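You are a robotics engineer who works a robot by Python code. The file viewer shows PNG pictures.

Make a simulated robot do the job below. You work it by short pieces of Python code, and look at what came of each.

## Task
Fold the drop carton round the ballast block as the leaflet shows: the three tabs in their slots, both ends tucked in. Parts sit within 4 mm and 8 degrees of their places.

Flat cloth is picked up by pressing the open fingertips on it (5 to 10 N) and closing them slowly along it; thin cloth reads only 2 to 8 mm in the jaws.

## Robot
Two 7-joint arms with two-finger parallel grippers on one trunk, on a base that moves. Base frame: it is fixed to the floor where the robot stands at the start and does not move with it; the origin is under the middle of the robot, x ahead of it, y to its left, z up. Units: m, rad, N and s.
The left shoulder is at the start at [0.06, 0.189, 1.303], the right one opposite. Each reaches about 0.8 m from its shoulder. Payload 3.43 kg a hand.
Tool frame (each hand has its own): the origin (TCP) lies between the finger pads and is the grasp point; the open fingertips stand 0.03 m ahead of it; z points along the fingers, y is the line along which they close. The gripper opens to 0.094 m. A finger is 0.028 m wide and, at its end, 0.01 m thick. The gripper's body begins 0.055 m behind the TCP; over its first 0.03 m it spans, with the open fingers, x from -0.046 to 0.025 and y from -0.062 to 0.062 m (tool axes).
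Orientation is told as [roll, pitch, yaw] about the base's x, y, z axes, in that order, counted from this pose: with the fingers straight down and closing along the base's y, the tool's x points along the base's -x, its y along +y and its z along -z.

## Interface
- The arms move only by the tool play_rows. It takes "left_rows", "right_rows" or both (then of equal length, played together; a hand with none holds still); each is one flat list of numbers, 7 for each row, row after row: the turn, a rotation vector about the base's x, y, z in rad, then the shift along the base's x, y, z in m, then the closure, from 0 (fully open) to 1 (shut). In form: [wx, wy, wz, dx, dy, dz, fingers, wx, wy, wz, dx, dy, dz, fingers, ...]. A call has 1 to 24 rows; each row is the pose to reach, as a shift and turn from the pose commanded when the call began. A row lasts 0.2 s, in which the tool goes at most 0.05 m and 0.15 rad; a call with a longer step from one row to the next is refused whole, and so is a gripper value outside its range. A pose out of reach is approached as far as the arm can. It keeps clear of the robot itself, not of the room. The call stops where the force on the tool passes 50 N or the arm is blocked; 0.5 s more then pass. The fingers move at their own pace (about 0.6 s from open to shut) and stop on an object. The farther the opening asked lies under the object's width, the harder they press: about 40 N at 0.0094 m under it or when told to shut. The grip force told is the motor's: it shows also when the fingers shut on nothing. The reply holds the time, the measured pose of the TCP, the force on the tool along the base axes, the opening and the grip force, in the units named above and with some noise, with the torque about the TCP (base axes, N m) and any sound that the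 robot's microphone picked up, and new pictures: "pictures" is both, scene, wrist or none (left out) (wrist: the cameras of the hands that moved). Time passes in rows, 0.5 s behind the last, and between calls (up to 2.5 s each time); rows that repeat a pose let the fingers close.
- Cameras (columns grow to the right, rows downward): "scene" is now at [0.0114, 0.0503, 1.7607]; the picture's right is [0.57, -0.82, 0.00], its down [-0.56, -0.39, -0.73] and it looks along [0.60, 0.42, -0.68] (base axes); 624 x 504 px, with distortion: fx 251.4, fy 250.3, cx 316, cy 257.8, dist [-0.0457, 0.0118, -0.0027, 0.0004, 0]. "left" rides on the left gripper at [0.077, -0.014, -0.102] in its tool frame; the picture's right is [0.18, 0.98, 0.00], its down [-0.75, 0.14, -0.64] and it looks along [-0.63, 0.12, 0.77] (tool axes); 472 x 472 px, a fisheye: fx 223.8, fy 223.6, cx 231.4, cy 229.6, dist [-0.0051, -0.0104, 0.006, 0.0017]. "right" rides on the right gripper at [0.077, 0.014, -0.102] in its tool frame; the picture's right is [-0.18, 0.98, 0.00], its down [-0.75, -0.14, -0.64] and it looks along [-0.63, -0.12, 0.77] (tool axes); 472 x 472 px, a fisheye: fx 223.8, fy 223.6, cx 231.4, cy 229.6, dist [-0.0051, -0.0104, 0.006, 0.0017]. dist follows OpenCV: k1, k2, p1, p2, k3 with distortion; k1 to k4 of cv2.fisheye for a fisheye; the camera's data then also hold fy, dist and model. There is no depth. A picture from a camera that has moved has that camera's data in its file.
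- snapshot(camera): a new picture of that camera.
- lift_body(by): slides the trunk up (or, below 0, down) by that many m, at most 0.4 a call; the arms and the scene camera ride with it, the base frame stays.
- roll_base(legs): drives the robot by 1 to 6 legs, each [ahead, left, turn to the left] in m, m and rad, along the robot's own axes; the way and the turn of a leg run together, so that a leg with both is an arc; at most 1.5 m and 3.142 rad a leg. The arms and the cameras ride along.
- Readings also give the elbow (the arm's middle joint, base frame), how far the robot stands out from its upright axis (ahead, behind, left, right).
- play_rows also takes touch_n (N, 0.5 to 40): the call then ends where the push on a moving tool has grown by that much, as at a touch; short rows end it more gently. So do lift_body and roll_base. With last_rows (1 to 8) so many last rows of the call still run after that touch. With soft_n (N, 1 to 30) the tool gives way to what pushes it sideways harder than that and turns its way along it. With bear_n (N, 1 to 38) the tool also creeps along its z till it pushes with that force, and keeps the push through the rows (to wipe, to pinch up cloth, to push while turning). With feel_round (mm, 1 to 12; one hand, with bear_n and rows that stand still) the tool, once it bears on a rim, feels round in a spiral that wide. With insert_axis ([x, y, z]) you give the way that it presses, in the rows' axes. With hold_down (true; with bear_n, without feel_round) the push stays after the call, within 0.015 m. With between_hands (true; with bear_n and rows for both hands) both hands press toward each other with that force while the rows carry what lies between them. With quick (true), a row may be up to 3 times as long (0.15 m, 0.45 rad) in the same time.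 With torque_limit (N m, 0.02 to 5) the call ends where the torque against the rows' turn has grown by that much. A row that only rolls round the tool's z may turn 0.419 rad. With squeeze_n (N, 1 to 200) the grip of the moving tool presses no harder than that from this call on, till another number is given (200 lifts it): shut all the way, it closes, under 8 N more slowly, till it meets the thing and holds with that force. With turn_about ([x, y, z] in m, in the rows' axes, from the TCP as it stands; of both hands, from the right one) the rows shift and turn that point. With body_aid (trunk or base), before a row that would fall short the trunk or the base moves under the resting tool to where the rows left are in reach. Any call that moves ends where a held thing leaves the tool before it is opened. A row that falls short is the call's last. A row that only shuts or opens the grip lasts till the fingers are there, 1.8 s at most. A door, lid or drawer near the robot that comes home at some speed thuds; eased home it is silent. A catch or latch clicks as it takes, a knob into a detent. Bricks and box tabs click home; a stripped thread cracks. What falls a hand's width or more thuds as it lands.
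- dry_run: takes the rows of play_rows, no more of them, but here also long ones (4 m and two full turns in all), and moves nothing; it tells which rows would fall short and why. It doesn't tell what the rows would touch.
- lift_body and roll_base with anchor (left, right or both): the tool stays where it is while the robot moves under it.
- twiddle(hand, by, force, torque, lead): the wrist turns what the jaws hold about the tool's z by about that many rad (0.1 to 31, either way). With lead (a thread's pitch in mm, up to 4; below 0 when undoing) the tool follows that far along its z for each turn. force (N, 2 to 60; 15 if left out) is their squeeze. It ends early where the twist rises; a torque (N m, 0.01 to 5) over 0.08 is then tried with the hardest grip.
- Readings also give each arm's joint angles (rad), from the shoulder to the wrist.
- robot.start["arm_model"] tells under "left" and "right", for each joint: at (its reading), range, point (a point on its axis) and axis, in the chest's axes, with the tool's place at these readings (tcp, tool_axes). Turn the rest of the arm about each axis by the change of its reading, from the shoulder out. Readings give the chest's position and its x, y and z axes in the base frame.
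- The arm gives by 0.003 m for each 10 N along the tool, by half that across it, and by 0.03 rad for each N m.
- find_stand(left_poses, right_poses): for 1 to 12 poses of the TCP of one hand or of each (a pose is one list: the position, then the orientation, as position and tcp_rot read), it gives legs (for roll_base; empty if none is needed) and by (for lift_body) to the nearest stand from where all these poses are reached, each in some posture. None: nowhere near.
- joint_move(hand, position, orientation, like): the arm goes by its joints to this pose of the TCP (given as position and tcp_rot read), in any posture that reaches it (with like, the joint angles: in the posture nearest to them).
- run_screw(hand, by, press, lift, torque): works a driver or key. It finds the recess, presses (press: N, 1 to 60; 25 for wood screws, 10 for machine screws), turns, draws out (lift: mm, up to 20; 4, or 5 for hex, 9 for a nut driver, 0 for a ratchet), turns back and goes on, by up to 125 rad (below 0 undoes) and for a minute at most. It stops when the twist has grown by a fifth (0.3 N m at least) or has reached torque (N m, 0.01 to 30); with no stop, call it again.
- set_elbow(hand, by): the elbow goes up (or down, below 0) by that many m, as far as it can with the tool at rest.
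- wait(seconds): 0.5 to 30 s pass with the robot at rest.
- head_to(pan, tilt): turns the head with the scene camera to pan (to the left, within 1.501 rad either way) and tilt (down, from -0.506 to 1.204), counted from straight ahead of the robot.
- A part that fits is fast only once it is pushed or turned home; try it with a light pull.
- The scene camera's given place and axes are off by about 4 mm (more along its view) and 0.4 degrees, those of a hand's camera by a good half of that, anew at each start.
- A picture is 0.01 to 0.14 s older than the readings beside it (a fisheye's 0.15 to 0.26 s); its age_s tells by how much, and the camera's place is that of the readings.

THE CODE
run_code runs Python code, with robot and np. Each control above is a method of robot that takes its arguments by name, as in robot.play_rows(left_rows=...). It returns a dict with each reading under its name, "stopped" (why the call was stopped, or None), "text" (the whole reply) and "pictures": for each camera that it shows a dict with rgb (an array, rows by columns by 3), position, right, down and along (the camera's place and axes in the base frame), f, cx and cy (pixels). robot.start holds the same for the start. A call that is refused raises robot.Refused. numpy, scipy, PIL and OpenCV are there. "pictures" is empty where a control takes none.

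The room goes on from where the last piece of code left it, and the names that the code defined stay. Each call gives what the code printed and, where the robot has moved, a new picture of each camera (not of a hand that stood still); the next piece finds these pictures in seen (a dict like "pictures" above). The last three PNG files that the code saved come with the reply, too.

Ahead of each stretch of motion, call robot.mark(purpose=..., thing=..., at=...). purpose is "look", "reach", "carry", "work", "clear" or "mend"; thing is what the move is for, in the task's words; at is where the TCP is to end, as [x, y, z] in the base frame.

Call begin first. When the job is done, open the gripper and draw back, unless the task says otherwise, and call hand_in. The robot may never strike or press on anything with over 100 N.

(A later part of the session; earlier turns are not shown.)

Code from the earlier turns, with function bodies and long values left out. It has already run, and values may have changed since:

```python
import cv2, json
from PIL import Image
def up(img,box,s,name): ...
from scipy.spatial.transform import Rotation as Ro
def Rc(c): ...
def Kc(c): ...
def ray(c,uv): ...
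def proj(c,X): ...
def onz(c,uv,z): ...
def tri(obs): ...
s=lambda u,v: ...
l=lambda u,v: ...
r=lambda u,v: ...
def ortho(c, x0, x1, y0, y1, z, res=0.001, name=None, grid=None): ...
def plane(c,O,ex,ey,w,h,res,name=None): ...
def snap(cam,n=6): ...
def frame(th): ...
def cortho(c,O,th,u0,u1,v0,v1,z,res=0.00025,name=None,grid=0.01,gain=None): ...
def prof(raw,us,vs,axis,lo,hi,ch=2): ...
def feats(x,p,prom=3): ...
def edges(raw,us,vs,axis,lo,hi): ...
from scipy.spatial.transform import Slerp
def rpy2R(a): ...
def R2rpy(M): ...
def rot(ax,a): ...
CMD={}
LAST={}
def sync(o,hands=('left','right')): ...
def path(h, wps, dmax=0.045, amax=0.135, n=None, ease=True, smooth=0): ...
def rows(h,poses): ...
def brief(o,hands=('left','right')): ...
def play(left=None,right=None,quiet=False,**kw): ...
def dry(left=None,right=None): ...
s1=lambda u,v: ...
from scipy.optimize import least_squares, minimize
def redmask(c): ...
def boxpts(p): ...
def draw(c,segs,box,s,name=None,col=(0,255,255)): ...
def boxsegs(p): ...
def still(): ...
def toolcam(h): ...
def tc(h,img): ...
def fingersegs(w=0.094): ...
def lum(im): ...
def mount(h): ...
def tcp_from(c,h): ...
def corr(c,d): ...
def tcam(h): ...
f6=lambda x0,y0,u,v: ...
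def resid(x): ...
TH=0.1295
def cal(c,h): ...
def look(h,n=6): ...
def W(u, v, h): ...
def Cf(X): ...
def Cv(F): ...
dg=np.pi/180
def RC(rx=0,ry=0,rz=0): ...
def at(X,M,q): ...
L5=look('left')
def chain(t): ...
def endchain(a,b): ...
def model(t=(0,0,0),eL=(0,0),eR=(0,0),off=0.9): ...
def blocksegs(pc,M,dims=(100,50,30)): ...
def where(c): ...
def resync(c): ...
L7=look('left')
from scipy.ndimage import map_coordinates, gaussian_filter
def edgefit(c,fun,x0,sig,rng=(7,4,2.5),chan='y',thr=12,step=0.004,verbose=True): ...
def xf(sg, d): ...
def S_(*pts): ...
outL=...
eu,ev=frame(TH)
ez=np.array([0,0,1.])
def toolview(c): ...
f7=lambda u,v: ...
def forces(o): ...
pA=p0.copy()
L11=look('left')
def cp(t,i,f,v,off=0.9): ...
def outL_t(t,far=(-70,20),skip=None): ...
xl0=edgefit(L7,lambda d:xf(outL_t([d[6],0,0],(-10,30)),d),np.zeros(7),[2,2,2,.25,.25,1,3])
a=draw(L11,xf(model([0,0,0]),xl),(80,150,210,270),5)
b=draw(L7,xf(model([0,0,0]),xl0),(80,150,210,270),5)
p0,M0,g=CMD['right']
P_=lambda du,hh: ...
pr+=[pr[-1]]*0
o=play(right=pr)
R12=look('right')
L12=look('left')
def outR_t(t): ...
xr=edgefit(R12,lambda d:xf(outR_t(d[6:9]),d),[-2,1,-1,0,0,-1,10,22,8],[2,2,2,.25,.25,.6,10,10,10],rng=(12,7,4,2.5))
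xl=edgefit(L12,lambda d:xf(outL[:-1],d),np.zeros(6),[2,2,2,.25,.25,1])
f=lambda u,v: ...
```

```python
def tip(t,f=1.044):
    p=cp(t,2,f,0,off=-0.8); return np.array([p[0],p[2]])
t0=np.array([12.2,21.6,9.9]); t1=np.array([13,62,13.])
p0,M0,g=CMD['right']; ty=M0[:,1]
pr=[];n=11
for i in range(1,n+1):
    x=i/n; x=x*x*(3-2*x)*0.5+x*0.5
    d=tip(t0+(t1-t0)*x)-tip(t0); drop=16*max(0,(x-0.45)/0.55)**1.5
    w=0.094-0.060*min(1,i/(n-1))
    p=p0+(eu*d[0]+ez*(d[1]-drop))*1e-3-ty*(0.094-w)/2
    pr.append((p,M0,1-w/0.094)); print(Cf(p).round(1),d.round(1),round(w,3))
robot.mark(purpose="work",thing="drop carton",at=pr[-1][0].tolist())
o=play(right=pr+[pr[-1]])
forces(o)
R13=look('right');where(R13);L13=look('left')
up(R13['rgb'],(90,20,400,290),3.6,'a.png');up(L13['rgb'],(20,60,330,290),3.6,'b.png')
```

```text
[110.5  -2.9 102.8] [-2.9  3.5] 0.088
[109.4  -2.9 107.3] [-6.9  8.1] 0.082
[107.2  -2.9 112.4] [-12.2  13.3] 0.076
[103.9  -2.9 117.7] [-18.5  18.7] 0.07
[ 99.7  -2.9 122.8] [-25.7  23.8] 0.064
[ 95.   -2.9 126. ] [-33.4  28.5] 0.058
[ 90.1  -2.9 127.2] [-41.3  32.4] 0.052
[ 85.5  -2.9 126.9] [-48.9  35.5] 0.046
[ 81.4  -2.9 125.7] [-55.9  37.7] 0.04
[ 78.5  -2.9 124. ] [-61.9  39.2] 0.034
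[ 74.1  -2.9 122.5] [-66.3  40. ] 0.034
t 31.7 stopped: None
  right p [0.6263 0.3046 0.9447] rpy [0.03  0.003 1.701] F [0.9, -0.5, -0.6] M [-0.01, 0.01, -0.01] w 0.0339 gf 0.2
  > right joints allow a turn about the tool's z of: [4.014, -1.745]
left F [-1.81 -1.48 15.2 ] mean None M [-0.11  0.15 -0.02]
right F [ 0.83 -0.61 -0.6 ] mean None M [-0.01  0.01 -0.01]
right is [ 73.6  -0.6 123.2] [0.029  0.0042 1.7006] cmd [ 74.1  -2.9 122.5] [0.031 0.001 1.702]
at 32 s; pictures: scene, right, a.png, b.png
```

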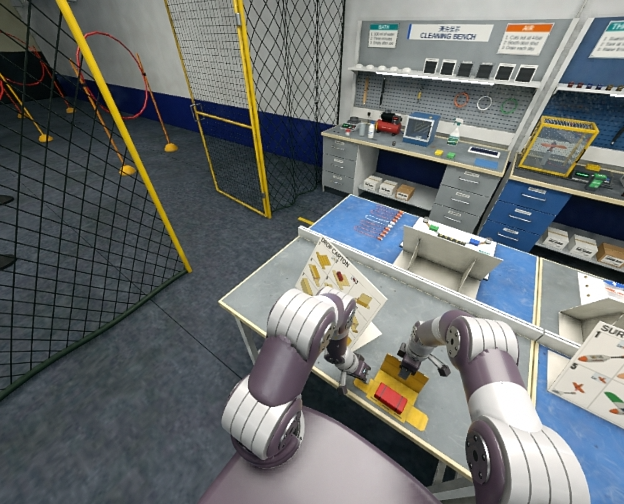

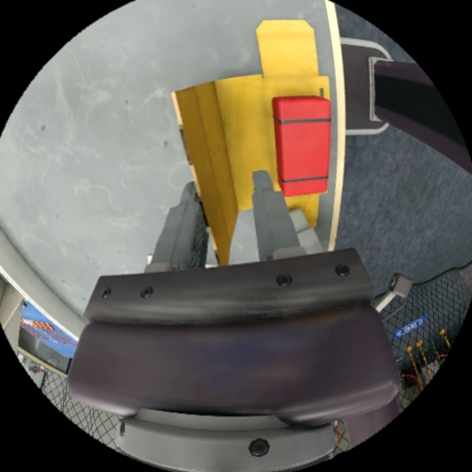

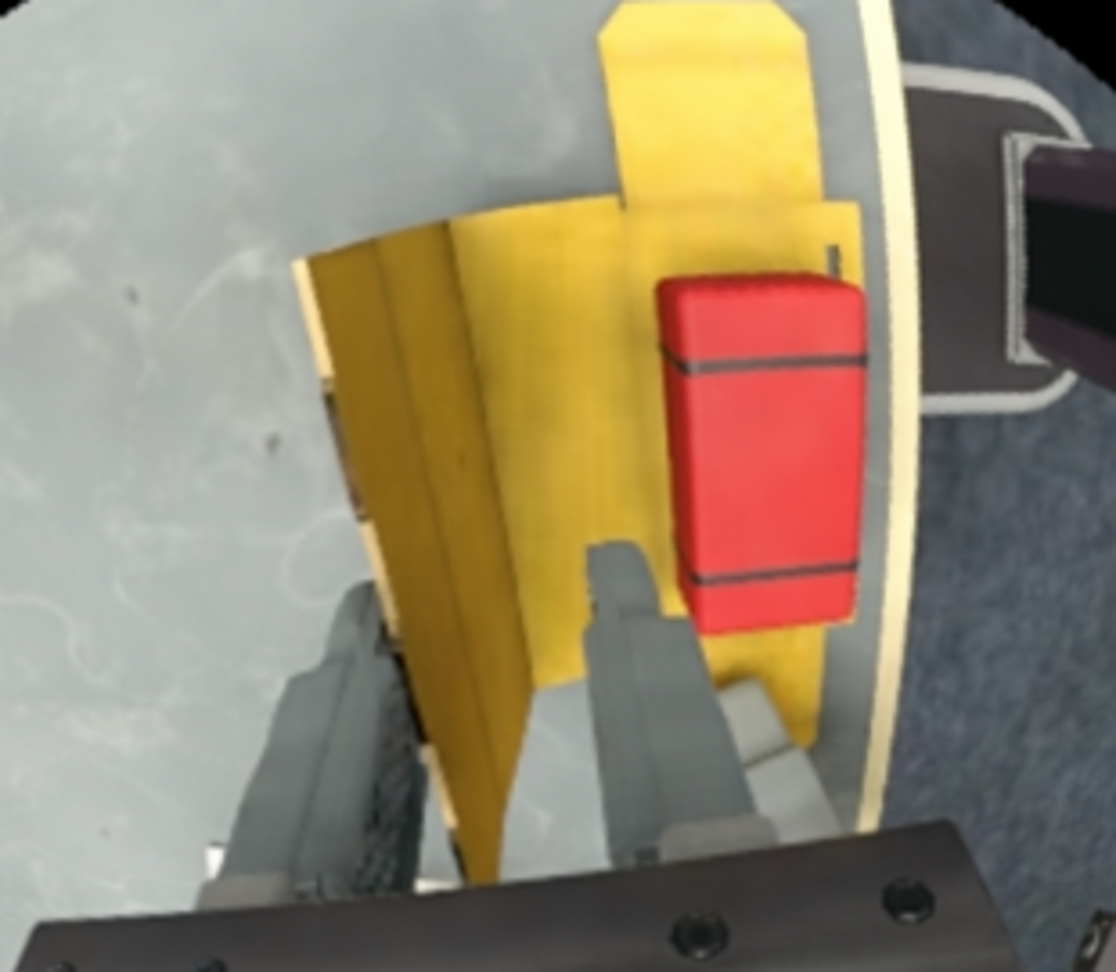

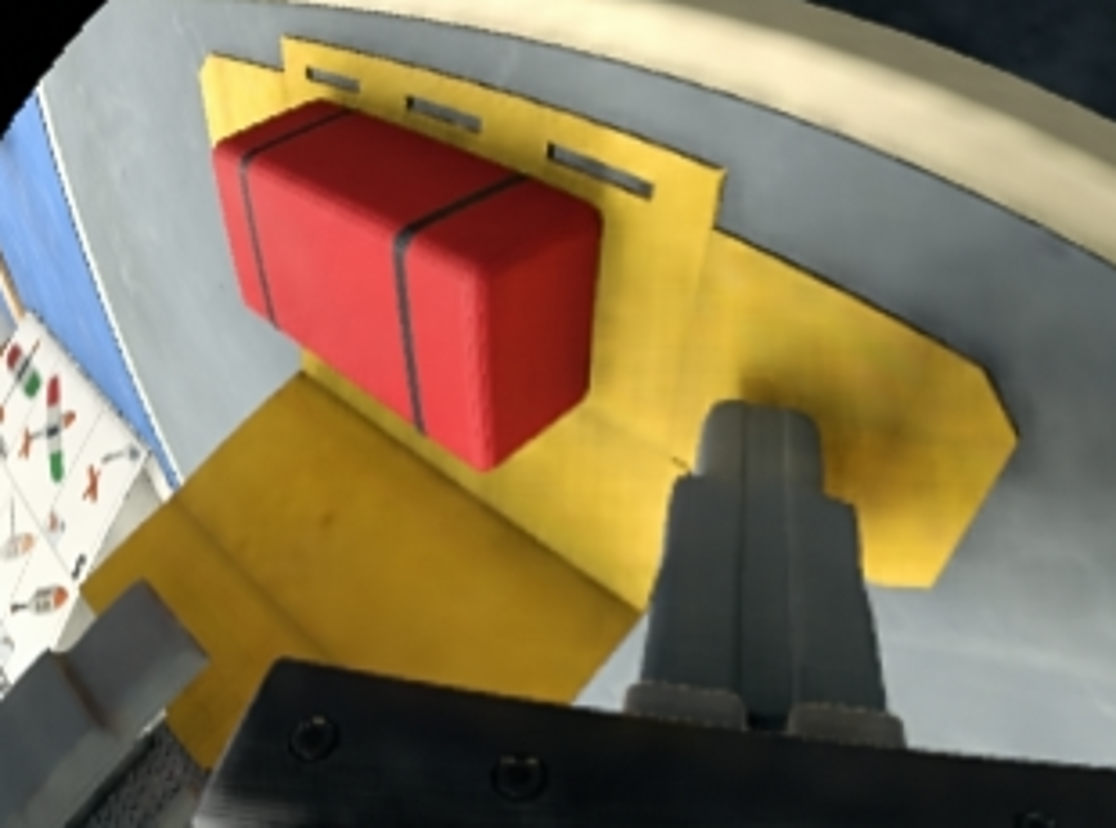

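```python
def mfit(items,x0,sig,rng=(8,5,3,2),thr=9,step=0.004,verbose=True):
    # items: (camera, fun(x)->segments)
    x=np.array(x0,float); x0=x.copy(); sig=np.array(sig,float)
    Is=[gaussian_filter(c['rgb'].astype(float),(0.6,0.6,0)) for c,_ in items]
    NS=[[max(2,int(np.linalg.norm(s_[1]-s_[0])/step)) for s_ in f(x)] for _,f in items]
    def samp(j,x):
        sg=items[j][1](x)
        A=np.vstack([s_[0]+(s_[1]-s_[0])*np.linspace(.08,.92,n)[:,None] for s_,n in zip(sg,NS[j])])
        T=np.vstack([np.tile((s_[1]-s_[0])/np.linalg.norm(s_[1]-s_[0]),(n,1)) for s_,n in zip(sg,NS[j])])
        return A,T
    for rg in rng:
        D=[]
        for j,(c,_) in enumerate(items):
            A,T=samp(j,x); q=proj(c,A); t=proj(c,A+T*1e-3)-q; t/=np.linalg.norm(t,axis=1)[:,None]; n=np.c_[-t[:,1],t[:,0]]
            d=np.arange(-rg-.5,rg+.51,0.1); pts=q[:,None]+n[:,None]*d[None,:,None]
            g=np.sqrt(sum(np.gradient(map_coordinates(Is[j][...,k],[pts[...,1],pts[...,0]],order=3,mode='nearest'),0.1,axis=1)**2 for k in range(3)))
            k=g.argmax(1); ok=(g.max(1)>thr)&(k>3)&(k<len(d)-4)
            if c['model']=='fisheye': ok&=np.hypot(q[:,0]-c['cx'],q[:,1]-c['cy'])<240
            D.append((q+n*d[k][:,None],n,ok))
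        f=lambda z:np.concatenate([(((proj(items[j][0],samp(j,x0+z*sig)[0])-D[j][0])*D[j][1]).sum(1))[D[j][2]]/0.5 for j in range(len(items))]+[z])
        so=least_squares(f,(x-x0)/sig,loss='cauchy'); x=x0+so.x*sig
    sd=np.sqrt(np.diag(np.linalg.inv(so.jac.T@so.jac)))*sig
    if verbose: print('n',[(int(d[2].sum()),len(d[2])) for d in D],'med px',np.round(np.median(np.abs(so.fun[:-len(x)]))*.5,2),'\n x',x.round(1),'\n sd',sd.round(1))
    return x
baseR=S_((29,-75,0),(29,-120,0))+S_((-37.8,-70,0),(-37.8,-55,0))+S_((-27,-72,0),(-27,-120,0))+S_((-37.8,-70.2,0),(-28,-70.2,0))+S_((-18,-130.5,0),(20,-130.5,0))
baseL=outL[:-1]
def side(t,v,rs): return sum([S_(cp(t,i,a,v),cp(t,i,b,v)) for i,a,b in rs],[])
def cross(t,i,f,v0,v1,off=0.9): return S_(cp(t,i,f,v0,off),cp(t,i,f,v1,off))
fR=lambda x:xf(baseR+side(x[:3],-74.3,[(0,0,1),(1,0,1),(2,0,1)])+side(x[:3],74.3,[(0,.6,1),(1,0,1)])+cross(x[:3],0,1,-70,70)+cross(x[:3],2,1,-74,-58,-.8)+cross(x[:3],2,1,14,33,-.8),x[3:9])
fL=lambda x:xf(baseL+side(x[:3],-74.3,[(1,0,1),(2,0,1)])+side(x[:3],74.3,[(1,0,.35)])+cross(x[:3],0,1,-70,70),x[9:15])
SG=[2,2,2,.25,.25,.6]
x13=mfit([(R13,fR),(L13,fL)],np.r_[10,65,8,xr[:6],xl],[10,10,10]+SG+SG,rng=(14,8,5,3,2))
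draw(R13,xf(model(x13[:3]),x13[3:9]),(90,20,400,290),3.6,'a.png');draw(L13,xf(model(x13[:3]),x13[9:15]),(20,60,330,290),3.6,'b.png');
print(chain(x13[:3]))
```

```text
n [(132, 132), (146, 151)] med px 0.1 
 x [13.5 67.   7.2 -3.1  1.2 -2.4 -0.   1.8 -1.  -1.3  0.4 -0.9  0.   1.3 -1.2] 
 sd [0.8 0.8 0.9 0.1 0.1 0.5 0.1 0.4 0.1 0.2 0.1 0.3 0.1 0.4 0.1]
[[ 30.5     -0.9   ]
 [ 75.2338   9.8187]
 [ 85.0138  68.2053]
 [ 86.8493 113.4681]]
at 32 s; pictures: a.png, b.png
```

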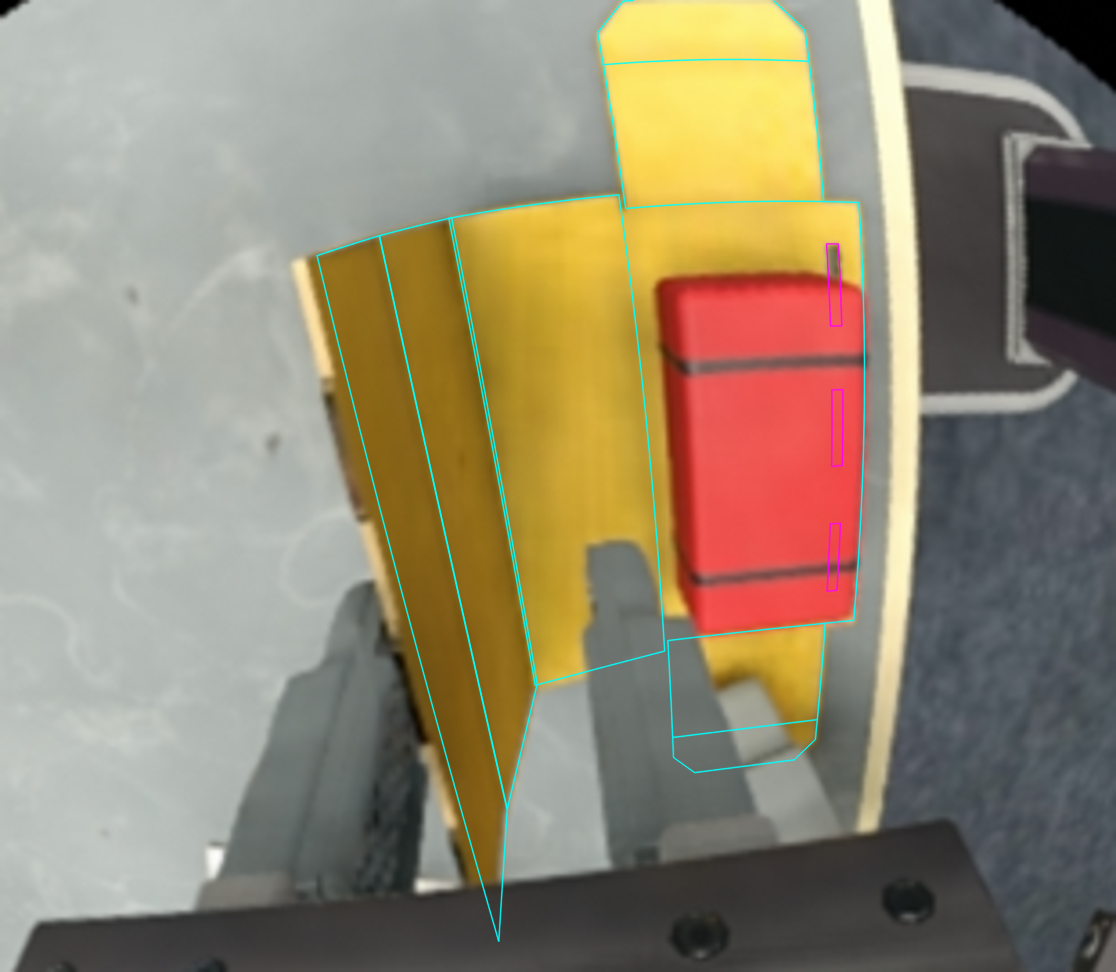

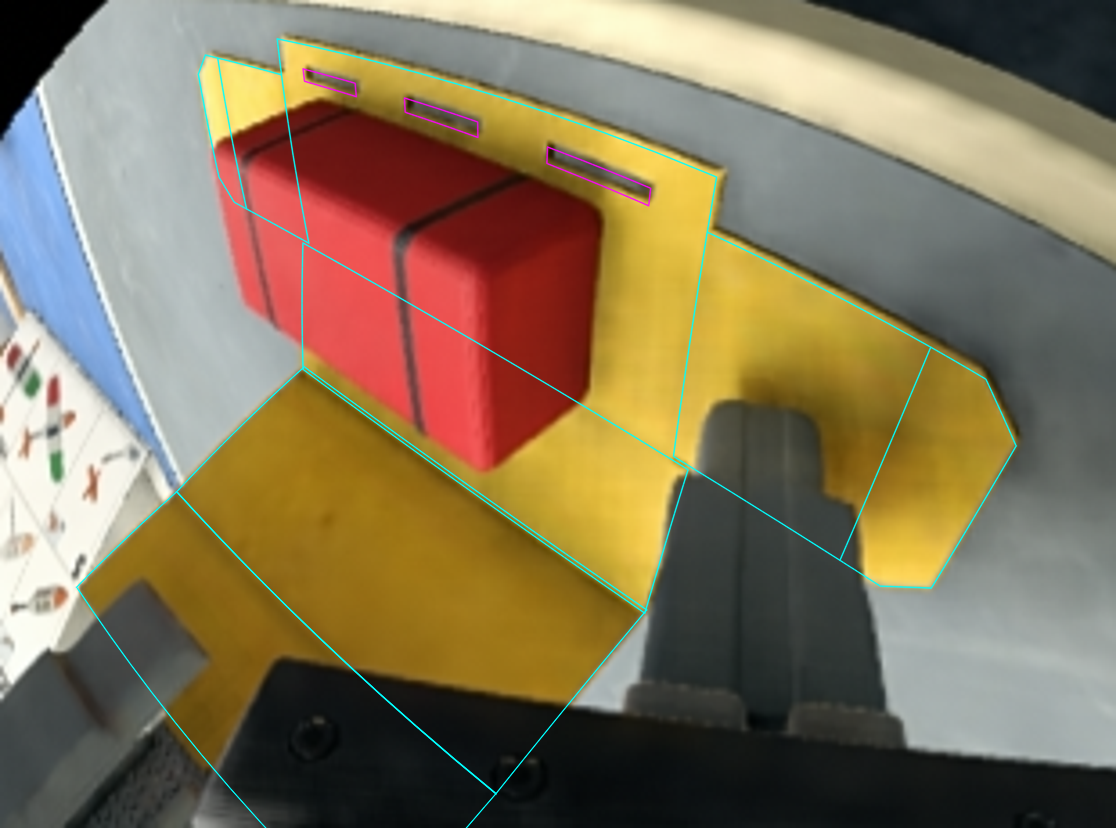

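```python
# move my carton frame with the blank
O=(W(-1.3,0.5,0))[:2].copy(); TH=TH-1.15*dg; eu,ev=frame(TH)
baseR=S_((29,-75,0),(29,-120,0))+S_((-37.8,-70,0),(-37.8,-55,0))+S_((-27,-72,0),(-27,-120,0))+S_((-37.8,-70.2,0),(-28,-70.2,0))+S_((-18,-130.5,0),(20,-130.5,0))
mkL=lambda:S_((-37.8,-70,-1),(-37.8,70,-1))+S_((-37.8,70.2,-1),(-27,70.2,-1))+S_((-27,71,-1),(-27,122,-1))+S_((-19,130.5,0),(21,130.5,0),(29,122,0),(29,105,0))+S_((-37.8,-70.2,0),(-27,-70.2,0),(-27,-122,-1))+S_((-19,-130.5,0),(10,-130.5,0))
baseL=mkL()
p0,M0,g=CMD['right']; ty=M0[:,1]; M1=rot(ez,-1.15*dg)@M0
pr=[]
for w,dz in((0.026,2),(0.016,4.5),(0.007,6),(0.002,6)):
    pr.append((p0-ty*(0.034-w)/2-ez*dz*1e-3,M1,1-w/0.094))
pr+=[(pr[-1][0],M1,1.0)]
robot.mark(purpose="work",thing="drop carton",at=pr[-1][0].tolist())
o=play(right=pr)
forces(o)
R14=look('right');where(R14);L14=look('left')
x14=mfit([(R14,fR),(L14,fL)],np.r_[x13[:3],np.zeros(12)],[10,10,10]+SG+SG,rng=(8,5,3,2))
draw(R14,xf(model(x14[:3]),x14[3:9]),(90,20,400,290),3.6,'a.png');draw(L14,xf(model(x14[:3]),x14[9:15]),(20,60,330,290),3.6,'b.png');
print(chain(x14[:3]))
```

```text
t 33.4 stopped: None
  right p [0.6436 0.3068 0.9386] rpy [0.035 0.004 1.682] F [-0.8, 0.9, -0.2] M [-0.02, 0.11, 0.11] w 0.0012 gf 39.8
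  > right joints allow a turn about the tool's z of: [4.014, -1.745]
left F [-2.72 -0.   14.9 ] mean None M [-0.13  0.12  0.  ]
right F [-0.7   0.98 -0.2 ] mean None M [-0.01  0.11  0.11]
right is [ 91.6   0.1 114.9] [0.0353 0.0057 1.6818] cmd [ 91.4  -1.5 116. ] [0.031  0.001  1.6819]
n [(119, 134), (148, 151)] med px 0.11 
 x [ 9.7 67.9  9.1 -2.4  0.2 -1.8  0.3  0.1  0.4 -0.1  0.4 -0.6 -0.1  0.4  0. ] 
 sd [0.8 0.8 1.3 0.2 0.1 0.3 0.1 0.3 0.1 0.3 0.1 0.4 0.2 0.4 0.1]
[[ 30.5     -0.9   ]
 [ 75.8403   6.8627]
 [ 88.563   64.6794]
 [ 91.144  109.9058]]
at 33 s; pictures: scene, right, a.png, b.png
```

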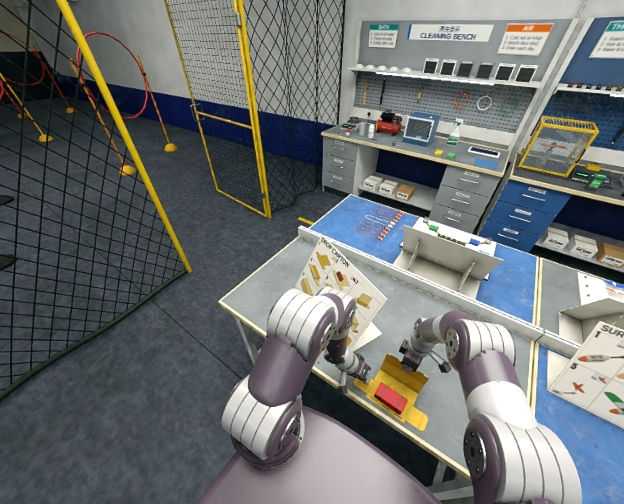

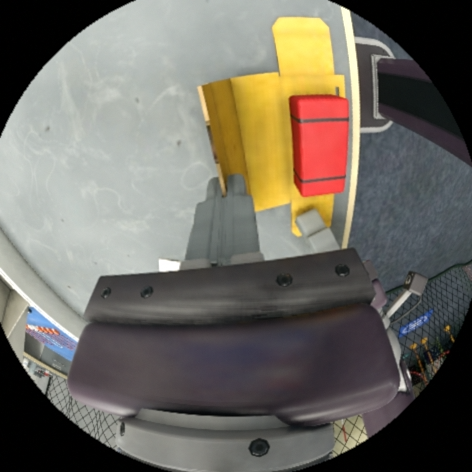

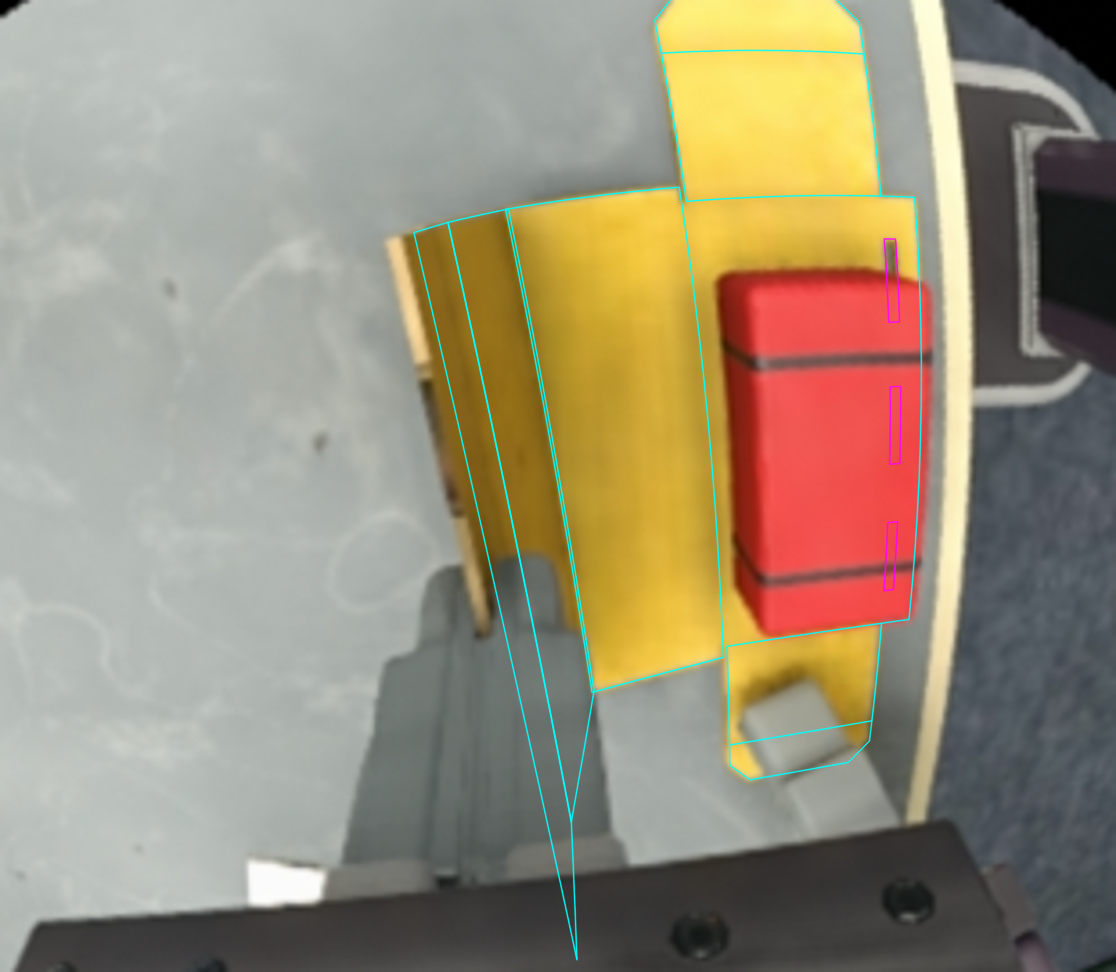

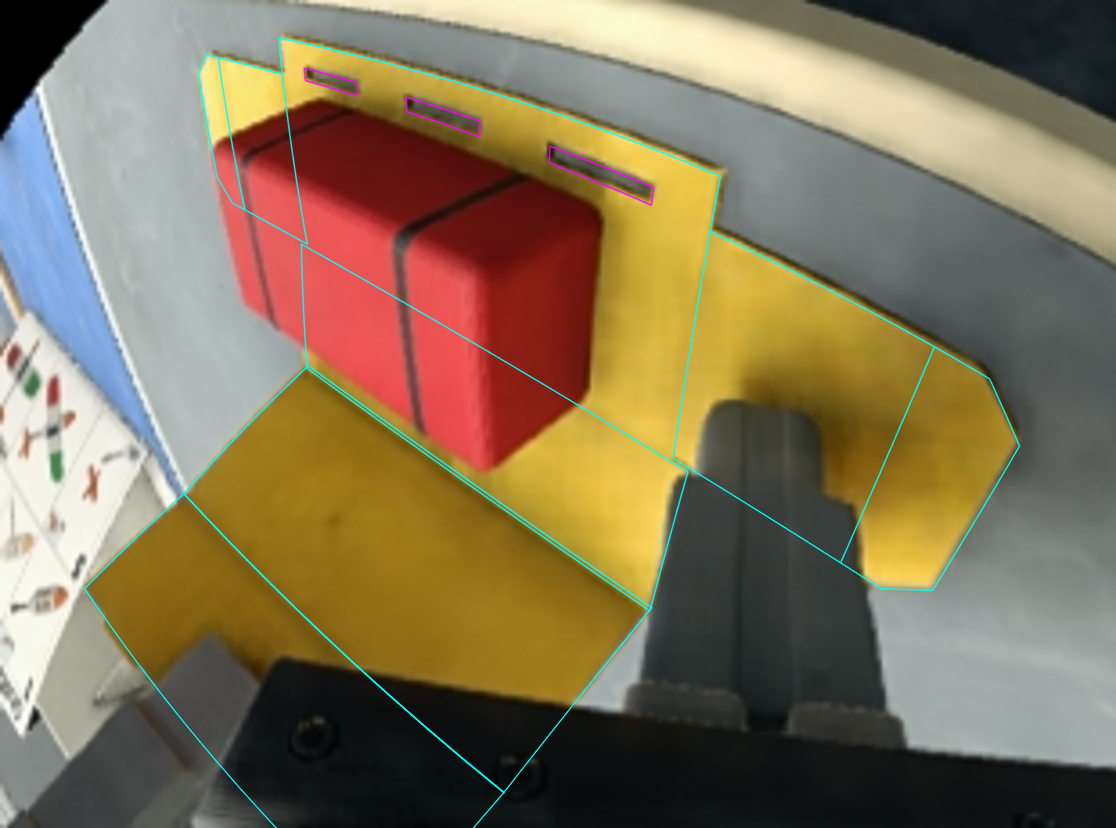

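```python
def about(pose,c0,ax,a,shift=np.zeros(3)):
    Q=rot(ax,a*dg); return (c0+Q@(pose[0]-c0)+shift,Q@pose[1],pose[2])
def eased(n):
    x=np.arange(1,n+1)/n; a=0.25; vm=1/(1-a)
    return np.where(x<a,vm*x*x/(2*a),np.where(x>1-a,1-vm*(1-x)**2/(2*a),vm*(x-a/2)))
c0=W(89.7,0,65.5)
pr=[about(CMD['right'],c0,ev,-69*x) for x in eased(12)]
dry(right=pr); print(Cf(pr[-1][0]),LAST['o']['right_joint angles'])
```

```text
right hand would fall short: row 12 (row 12: joint 3, 6 at its end (1 is at the shoulder); short by 0.004 m and 0.07 rad; another posture of the arm reaches the last pose; with body_aid the robot looks for a place from which the rows are in reach)
[43.1738 -1.4927 85.1892] [-0.421, 1.126, 0.295, 1.187, 0.019, 0.565, -1.147]
at 33 s; pictures: scene
```

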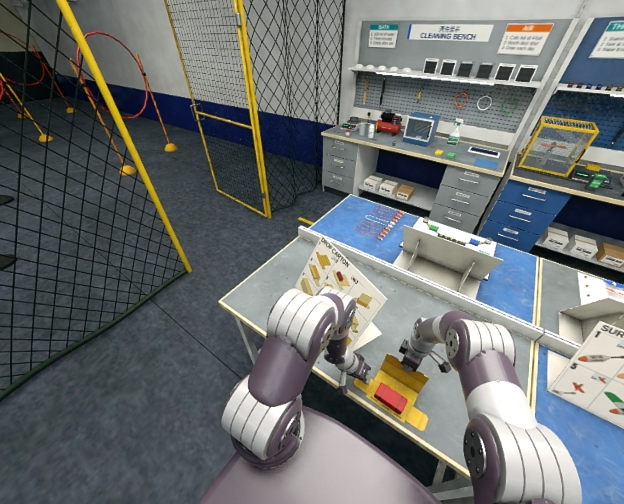

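```python
ta=x14[:3]; tb=np.array([3,66,81.])
pr=[]
for x_ in eased(11):
    t=ta+(tb-ta)*x_; d=chain(t)[2]-chain(ta)[2]
    pr.append(about(CMD['right'],c0,ev,-(t.sum()-ta.sum()),(eu*d[0]+ez*d[1])*1e-3))
txt=robot.dry_run(right_rows=rows('right',pr))['text']; print(txt,tb.sum()-ta.sum())
if txt.startswith('every'):
    robot.mark(purpose="work",thing="drop carton",at=pr[-1][0].tolist())
    o=play(right=pr); forces(o); print(o['right_joint angles'])
    R15=look('right');where(R15);L15=look('left')
    draw(R15,model(tb),(90,0,400,290),3.4,'a.png');draw(L15,model(tb),(20,60,330,290),3.6,'b.png');
```

```text
every row is in reach 63.266205168206355
t 35.9 stopped: None
  right p [0.6053 0.3021 0.9035] rpy [-1.071  0.     1.678] F [-0.9, 1.5, -0.3] M [-0.03, 0.04, -0.35] w 0.0009 gf 40.2
  > right joints allow a turn about the tool's z of: [1.571, -4.363]
left F [ 0.77  0.62 15.1 ] mean None M [-0.11  0.07 -0.03]
right F [-0.73  1.59 -0.3 ] mean None M [-0.03  0.04 -0.35]
[-0.761, 0.86, 1.543, 0.55, -2.267, 0.942, 1.407]
right is [53.9  0.6 79.2] [-1.0716 -0.0014  1.6757] cmd [54.5 -1.5 81.8] [-1.0732  0.002   1.6801]
at 36 s; pictures: scene, right, a.png, b.png
```

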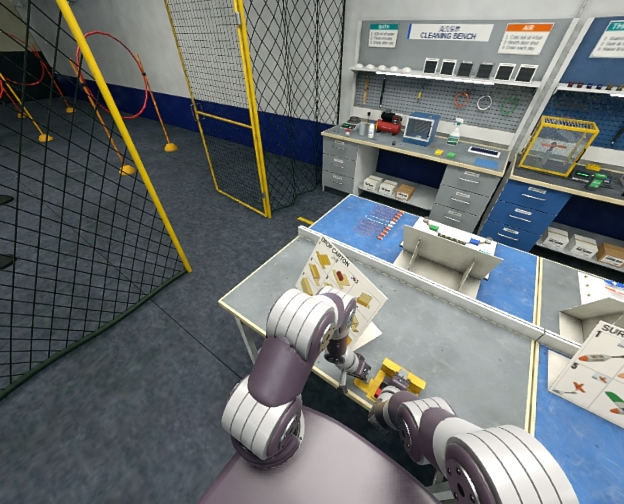

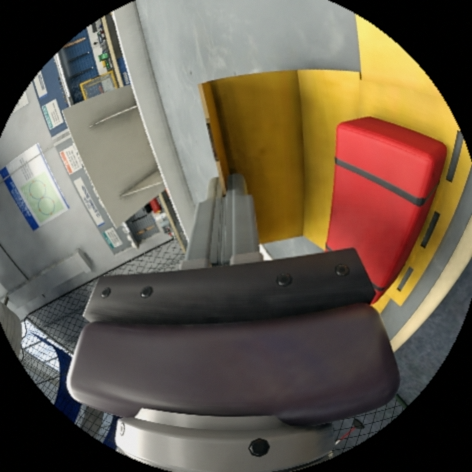

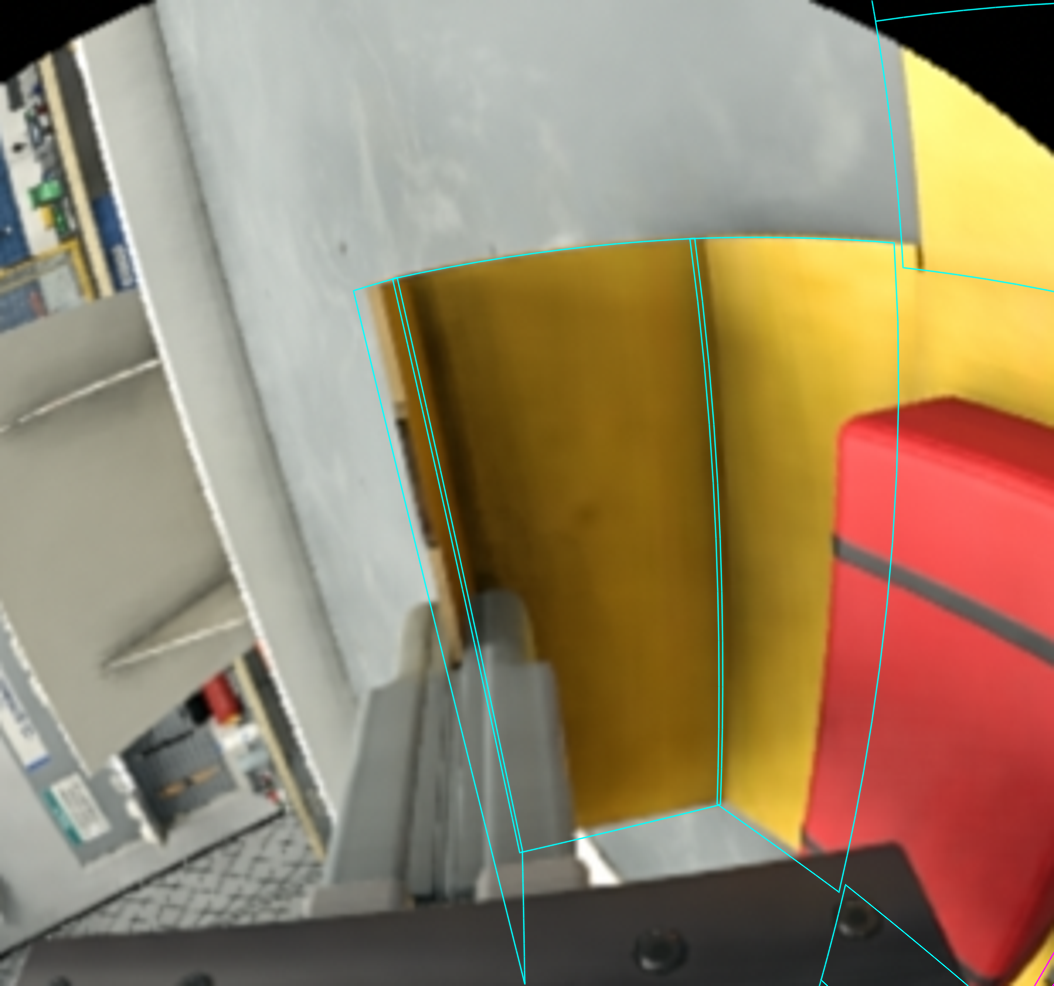

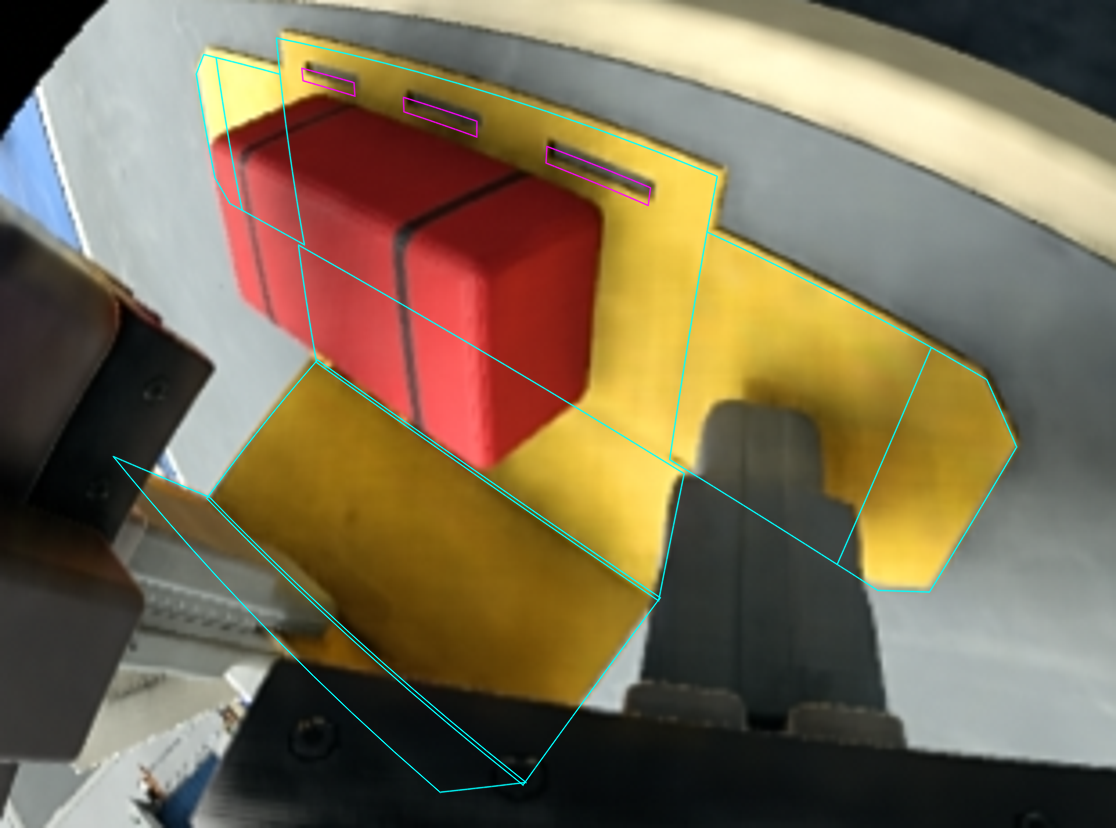

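```python
import matplotlib; matplotlib.use('Agg'); import matplotlib.pyplot as plt
def gpoly(pose):
    p,M,g=pose; w=94*(1-g); out=[]
    for s_ in(-1,1):
        f=[(0,30),(8,30),(10,28),(10.5,7),(16,7),(19,-42),(24,-42),(24,-55),(0,-55),(0,30)]
        out.append(np.array([Cf(p+M@np.array([0,s_*(w/2+a),b])*1e-3) for a,b in f]))
    out.append(np.array([Cf(p+M@np.array([0,a,b])*1e-3) for a,b in[(-62,-55),(62,-55),(62,-100),(-62,-100),(-62,-55)]]))
    return out
def plot2d(poses,ts,name='c.png',idx=None):
    fig,ax=plt.subplots(figsize=(11,8)); cm=plt.cm.viridis
    for i,ps_ in enumerate(poses):
        for q in gpoly(ps_): ax.plot(q[:,0],q[:,2],color=cm(i/max(1,len(poses)-1)),lw=.8)
    for i,t in enumerate(ts):
        q=chain(t); ax.plot(q[:,0],q[:,1],'-o',color='orange' if len(ts)!=len(poses) else cm(i/max(1,len(poses)-1)),lw=2,ms=3)
    ax.plot([-24,25,25,-24,-24],[0,0,30,30,0],'r'); ax.plot([-63,200],[-2,-2],'k'); ax.plot([-38,30],[-1,-1],color='orange')
    ax.set_aspect('equal'); ax.grid(); ax.set_xlim(-140,180); ax.set_ylim(-15,190); fig.savefig(name,dpi=90,bbox_inches='tight'); plt.close(fig)
def lean(M):
    z=Cv(M[:,2]*1000); return np.degrees(np.arctan2(-z[0],-z[2]))
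p0,M0,g=CMD['right']; ridge=p0+M0@np.array([0,0,0.051]); print(Cf(ridge),lean(M0))
Mend=RC(0,0,89.7)
sl=Slerp([0,1],Ro.from_matrix([M0,Mend]))
pr=[(p0,M0,1-22/94)]
for x_ in eased(11):
    w=22+72*x_; gap=11+2*x_; M=sl(x_).as_matrix(); z=51-36*x_**1.6
    pr.append((ridge-M@np.array([0,-w/2+gap,z])*1e-3,M,1-w/94))
plot2d(pr[::2]+pr[-1:],[(3,66,81),(0,52,64)]); dry(right=pr); print(Cf(pr[-1][0]))
```

```text
Traceback (most recent call last):
  File "code41", line 2, in <module>
    import matplotlib; matplotlib.use('Agg'); import matplotlib.pyplot as plt
    ^^^^^^^^^^^^^^^^^
ModuleNotFoundError: No module named 'matplotlib'
at 36 s; pictures: none, as the robot has not moved
```

```python
def gpoly(pose):
    p,M,g=pose; w=94*(1-g); out=[]
    for s_ in(-1,1):
        f=[(0,30),(8,30),(10,28),(10.5,7),(16,7),(19,-42),(24,-42),(24,-55),(0,-55),(0,30)]
        out.append(np.array([Cf(p+M@np.array([0,s_*(w/2+a),b])*1e-3) for a,b in f]))
    out.append(np.array([Cf(p+M@np.array([0,a,b])*1e-3) for a,b in[(-62,-55),(62,-55),(62,-100),(-62,-100),(-62,-55)]]))
    return out
class Plt:
    def __init__(s,x0,x1,y0,y1,k=3.2):
        s.b=(x0,x1,y0,y1);s.k=k;s.im=np.full((int((y1-y0)*k),int((x1-x0)*k),3),255,np.uint8)
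        for x in range(int(np.ceil(x0/20)*20),x1,20): s.line([(x,y0),(x,y1)],(230,230,230)); cv2.putText(s.im,str(x),(int((x-x0)*k),12),0,.4,(0,0,0),1)
        for y in range(int(np.ceil(y0/20)*20),y1,20): s.line([(x0,y),(x1,y)],(230,230,230)); cv2.putText(s.im,str(y),(0,int((y1-y)*k)),0,.4,(0,0,0),1)
    def line(s,q,col,lw=1):
        q=np.array(q,float); z=np.c_[(q[:,0]-s.b[0])*s.k,(s.b[3]-q[:,1])*s.k]
        cv2.polylines(s.im,[np.round(z*16).astype(np.int32)],False,tuple(int(v) for v in col),lw,cv2.LINE_AA,4)
    def save(s,n): Image.fromarray(s.im).save(n)
def cmap(f): return cv2.applyColorMap(np.uint8([[int(20+f*220)]]),cv2.COLORMAP_TURBO)[0,0][::-1]
def plot2d(poses,ts,name='c.png'):
    Q=Plt(-140,180,-15,200)
    for i,ps_ in enumerate(poses):
        for q in gpoly(ps_): Q.line(q[:,[0,2]],cmap(i/max(1,len(poses)-1)))
    for i,t in enumerate(ts): Q.line(chain(t),(240,160,0) if len(ts)!=len(poses) else cmap(i/max(1,len(poses)-1)),3)
    Q.line([(-24,0),(25,0),(25,30),(-24,30),(-24,0)],(255,0,0),2);Q.line([(-63,-2),(200,-2)],(0,0,0));Q.line([(-38,-1),(30,-1)],(240,160,0),3);Q.save(name)
def lean(M):
    z=Cv(M[:,2]*1000); return np.degrees(np.arctan2(-z[0],-z[2]))
p0,M0,g=CMD['right']; ridge=p0+M0@np.array([0,0,0.051]); print(Cf(ridge),lean(M0))
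Mend=RC(0,0,89.7)
sl=Slerp([0,1],Ro.from_matrix([M0,Mend]))
pr=[(p0,M0,1-22/94)]
for x_ in eased(11):
    w=22+72*x_; gap=11+2*x_; M=sl(x_).as_matrix(); z=51-36*x_**1.6
    pr.append((ridge-M@np.array([0,-w/2+gap,z])*1e-3,M,max(0,1-w/94)))
plot2d(pr[::2]+pr[-1:],[(3,66,81),(0,52,64)]); dry(right=pr); print(Cf(pr[-1][0]))
```

```text
[99.2784 -1.5464 57.4922] -61.49000306641975
every row is in reach
[65.2788 -1.3684 72.4922]
at 36 s; pictures: scene, c.png
```

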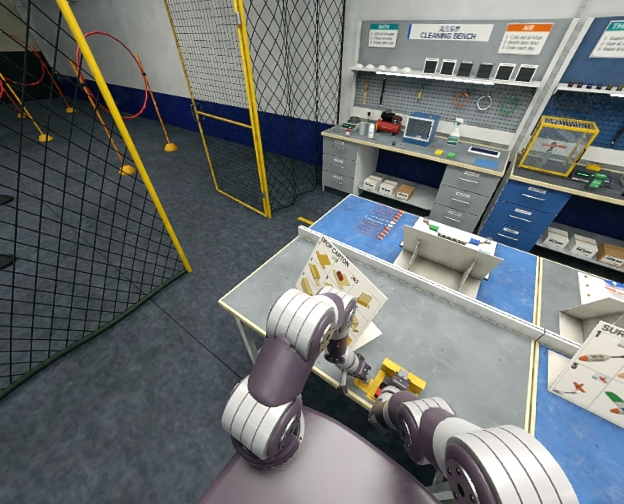

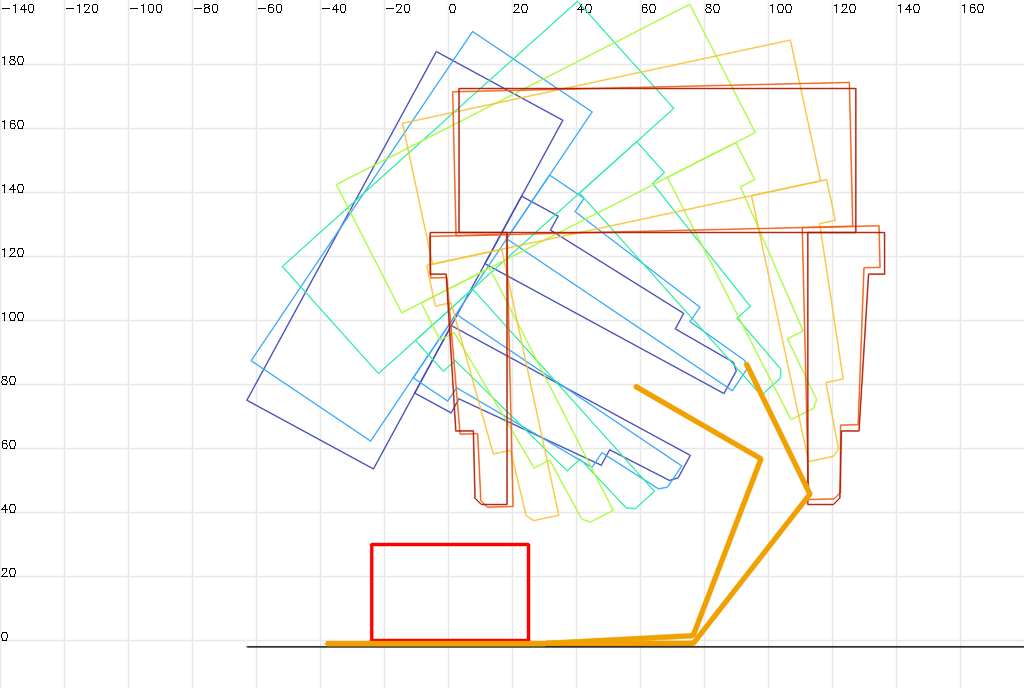

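```python
def lagg(pr): return [pr[0]]+[(p,M,pr[i][2]) for i,(p,M,g) in enumerate(pr[1:])]
pr2=lagg(pr); pr2[-1]=pr[-1]
robot.mark(purpose="reach",thing="drop carton",at=pr[-1][0].tolist())
o=play(right=pr2); forces(o); print(o['right_joint angles'])
R16=look('right');where(R16);L16=look('left')
draw(R16,model(tb),(90,0,400,290),3.4,'a.png');draw(L16,model(tb),(20,60,330,290),3.6,'b.png');
```

```text
t 40.0 stopped: None
  right p [0.6172 0.3041 0.8962] rpy [-0.008 -0.005  1.673] F [3.2, -0.7, 3.4] M [-0.04, -0.28, -0.04] w 0.0938 gf 1.8
  > right joints allow a turn about the tool's z of: [4.014, -1.92]
left F [-1.16  2.24 15.  ] mean None M [-0.11  0.1   0.01]
right F [ 3.1  -1.05  3.4 ] mean None M [-0.07 -0.27 -0.04]
[-0.45, 1.344, -0.049, 1.503, 0.0, 0.333, -1.093]
right is [64.9 -0.2 72.3] [-0.0067 -0.0056  1.6705] cmd [65.3 -1.4 72.5] [-0.     0.     1.675]
at 40 s; pictures: scene, right, a.png, b.png
```

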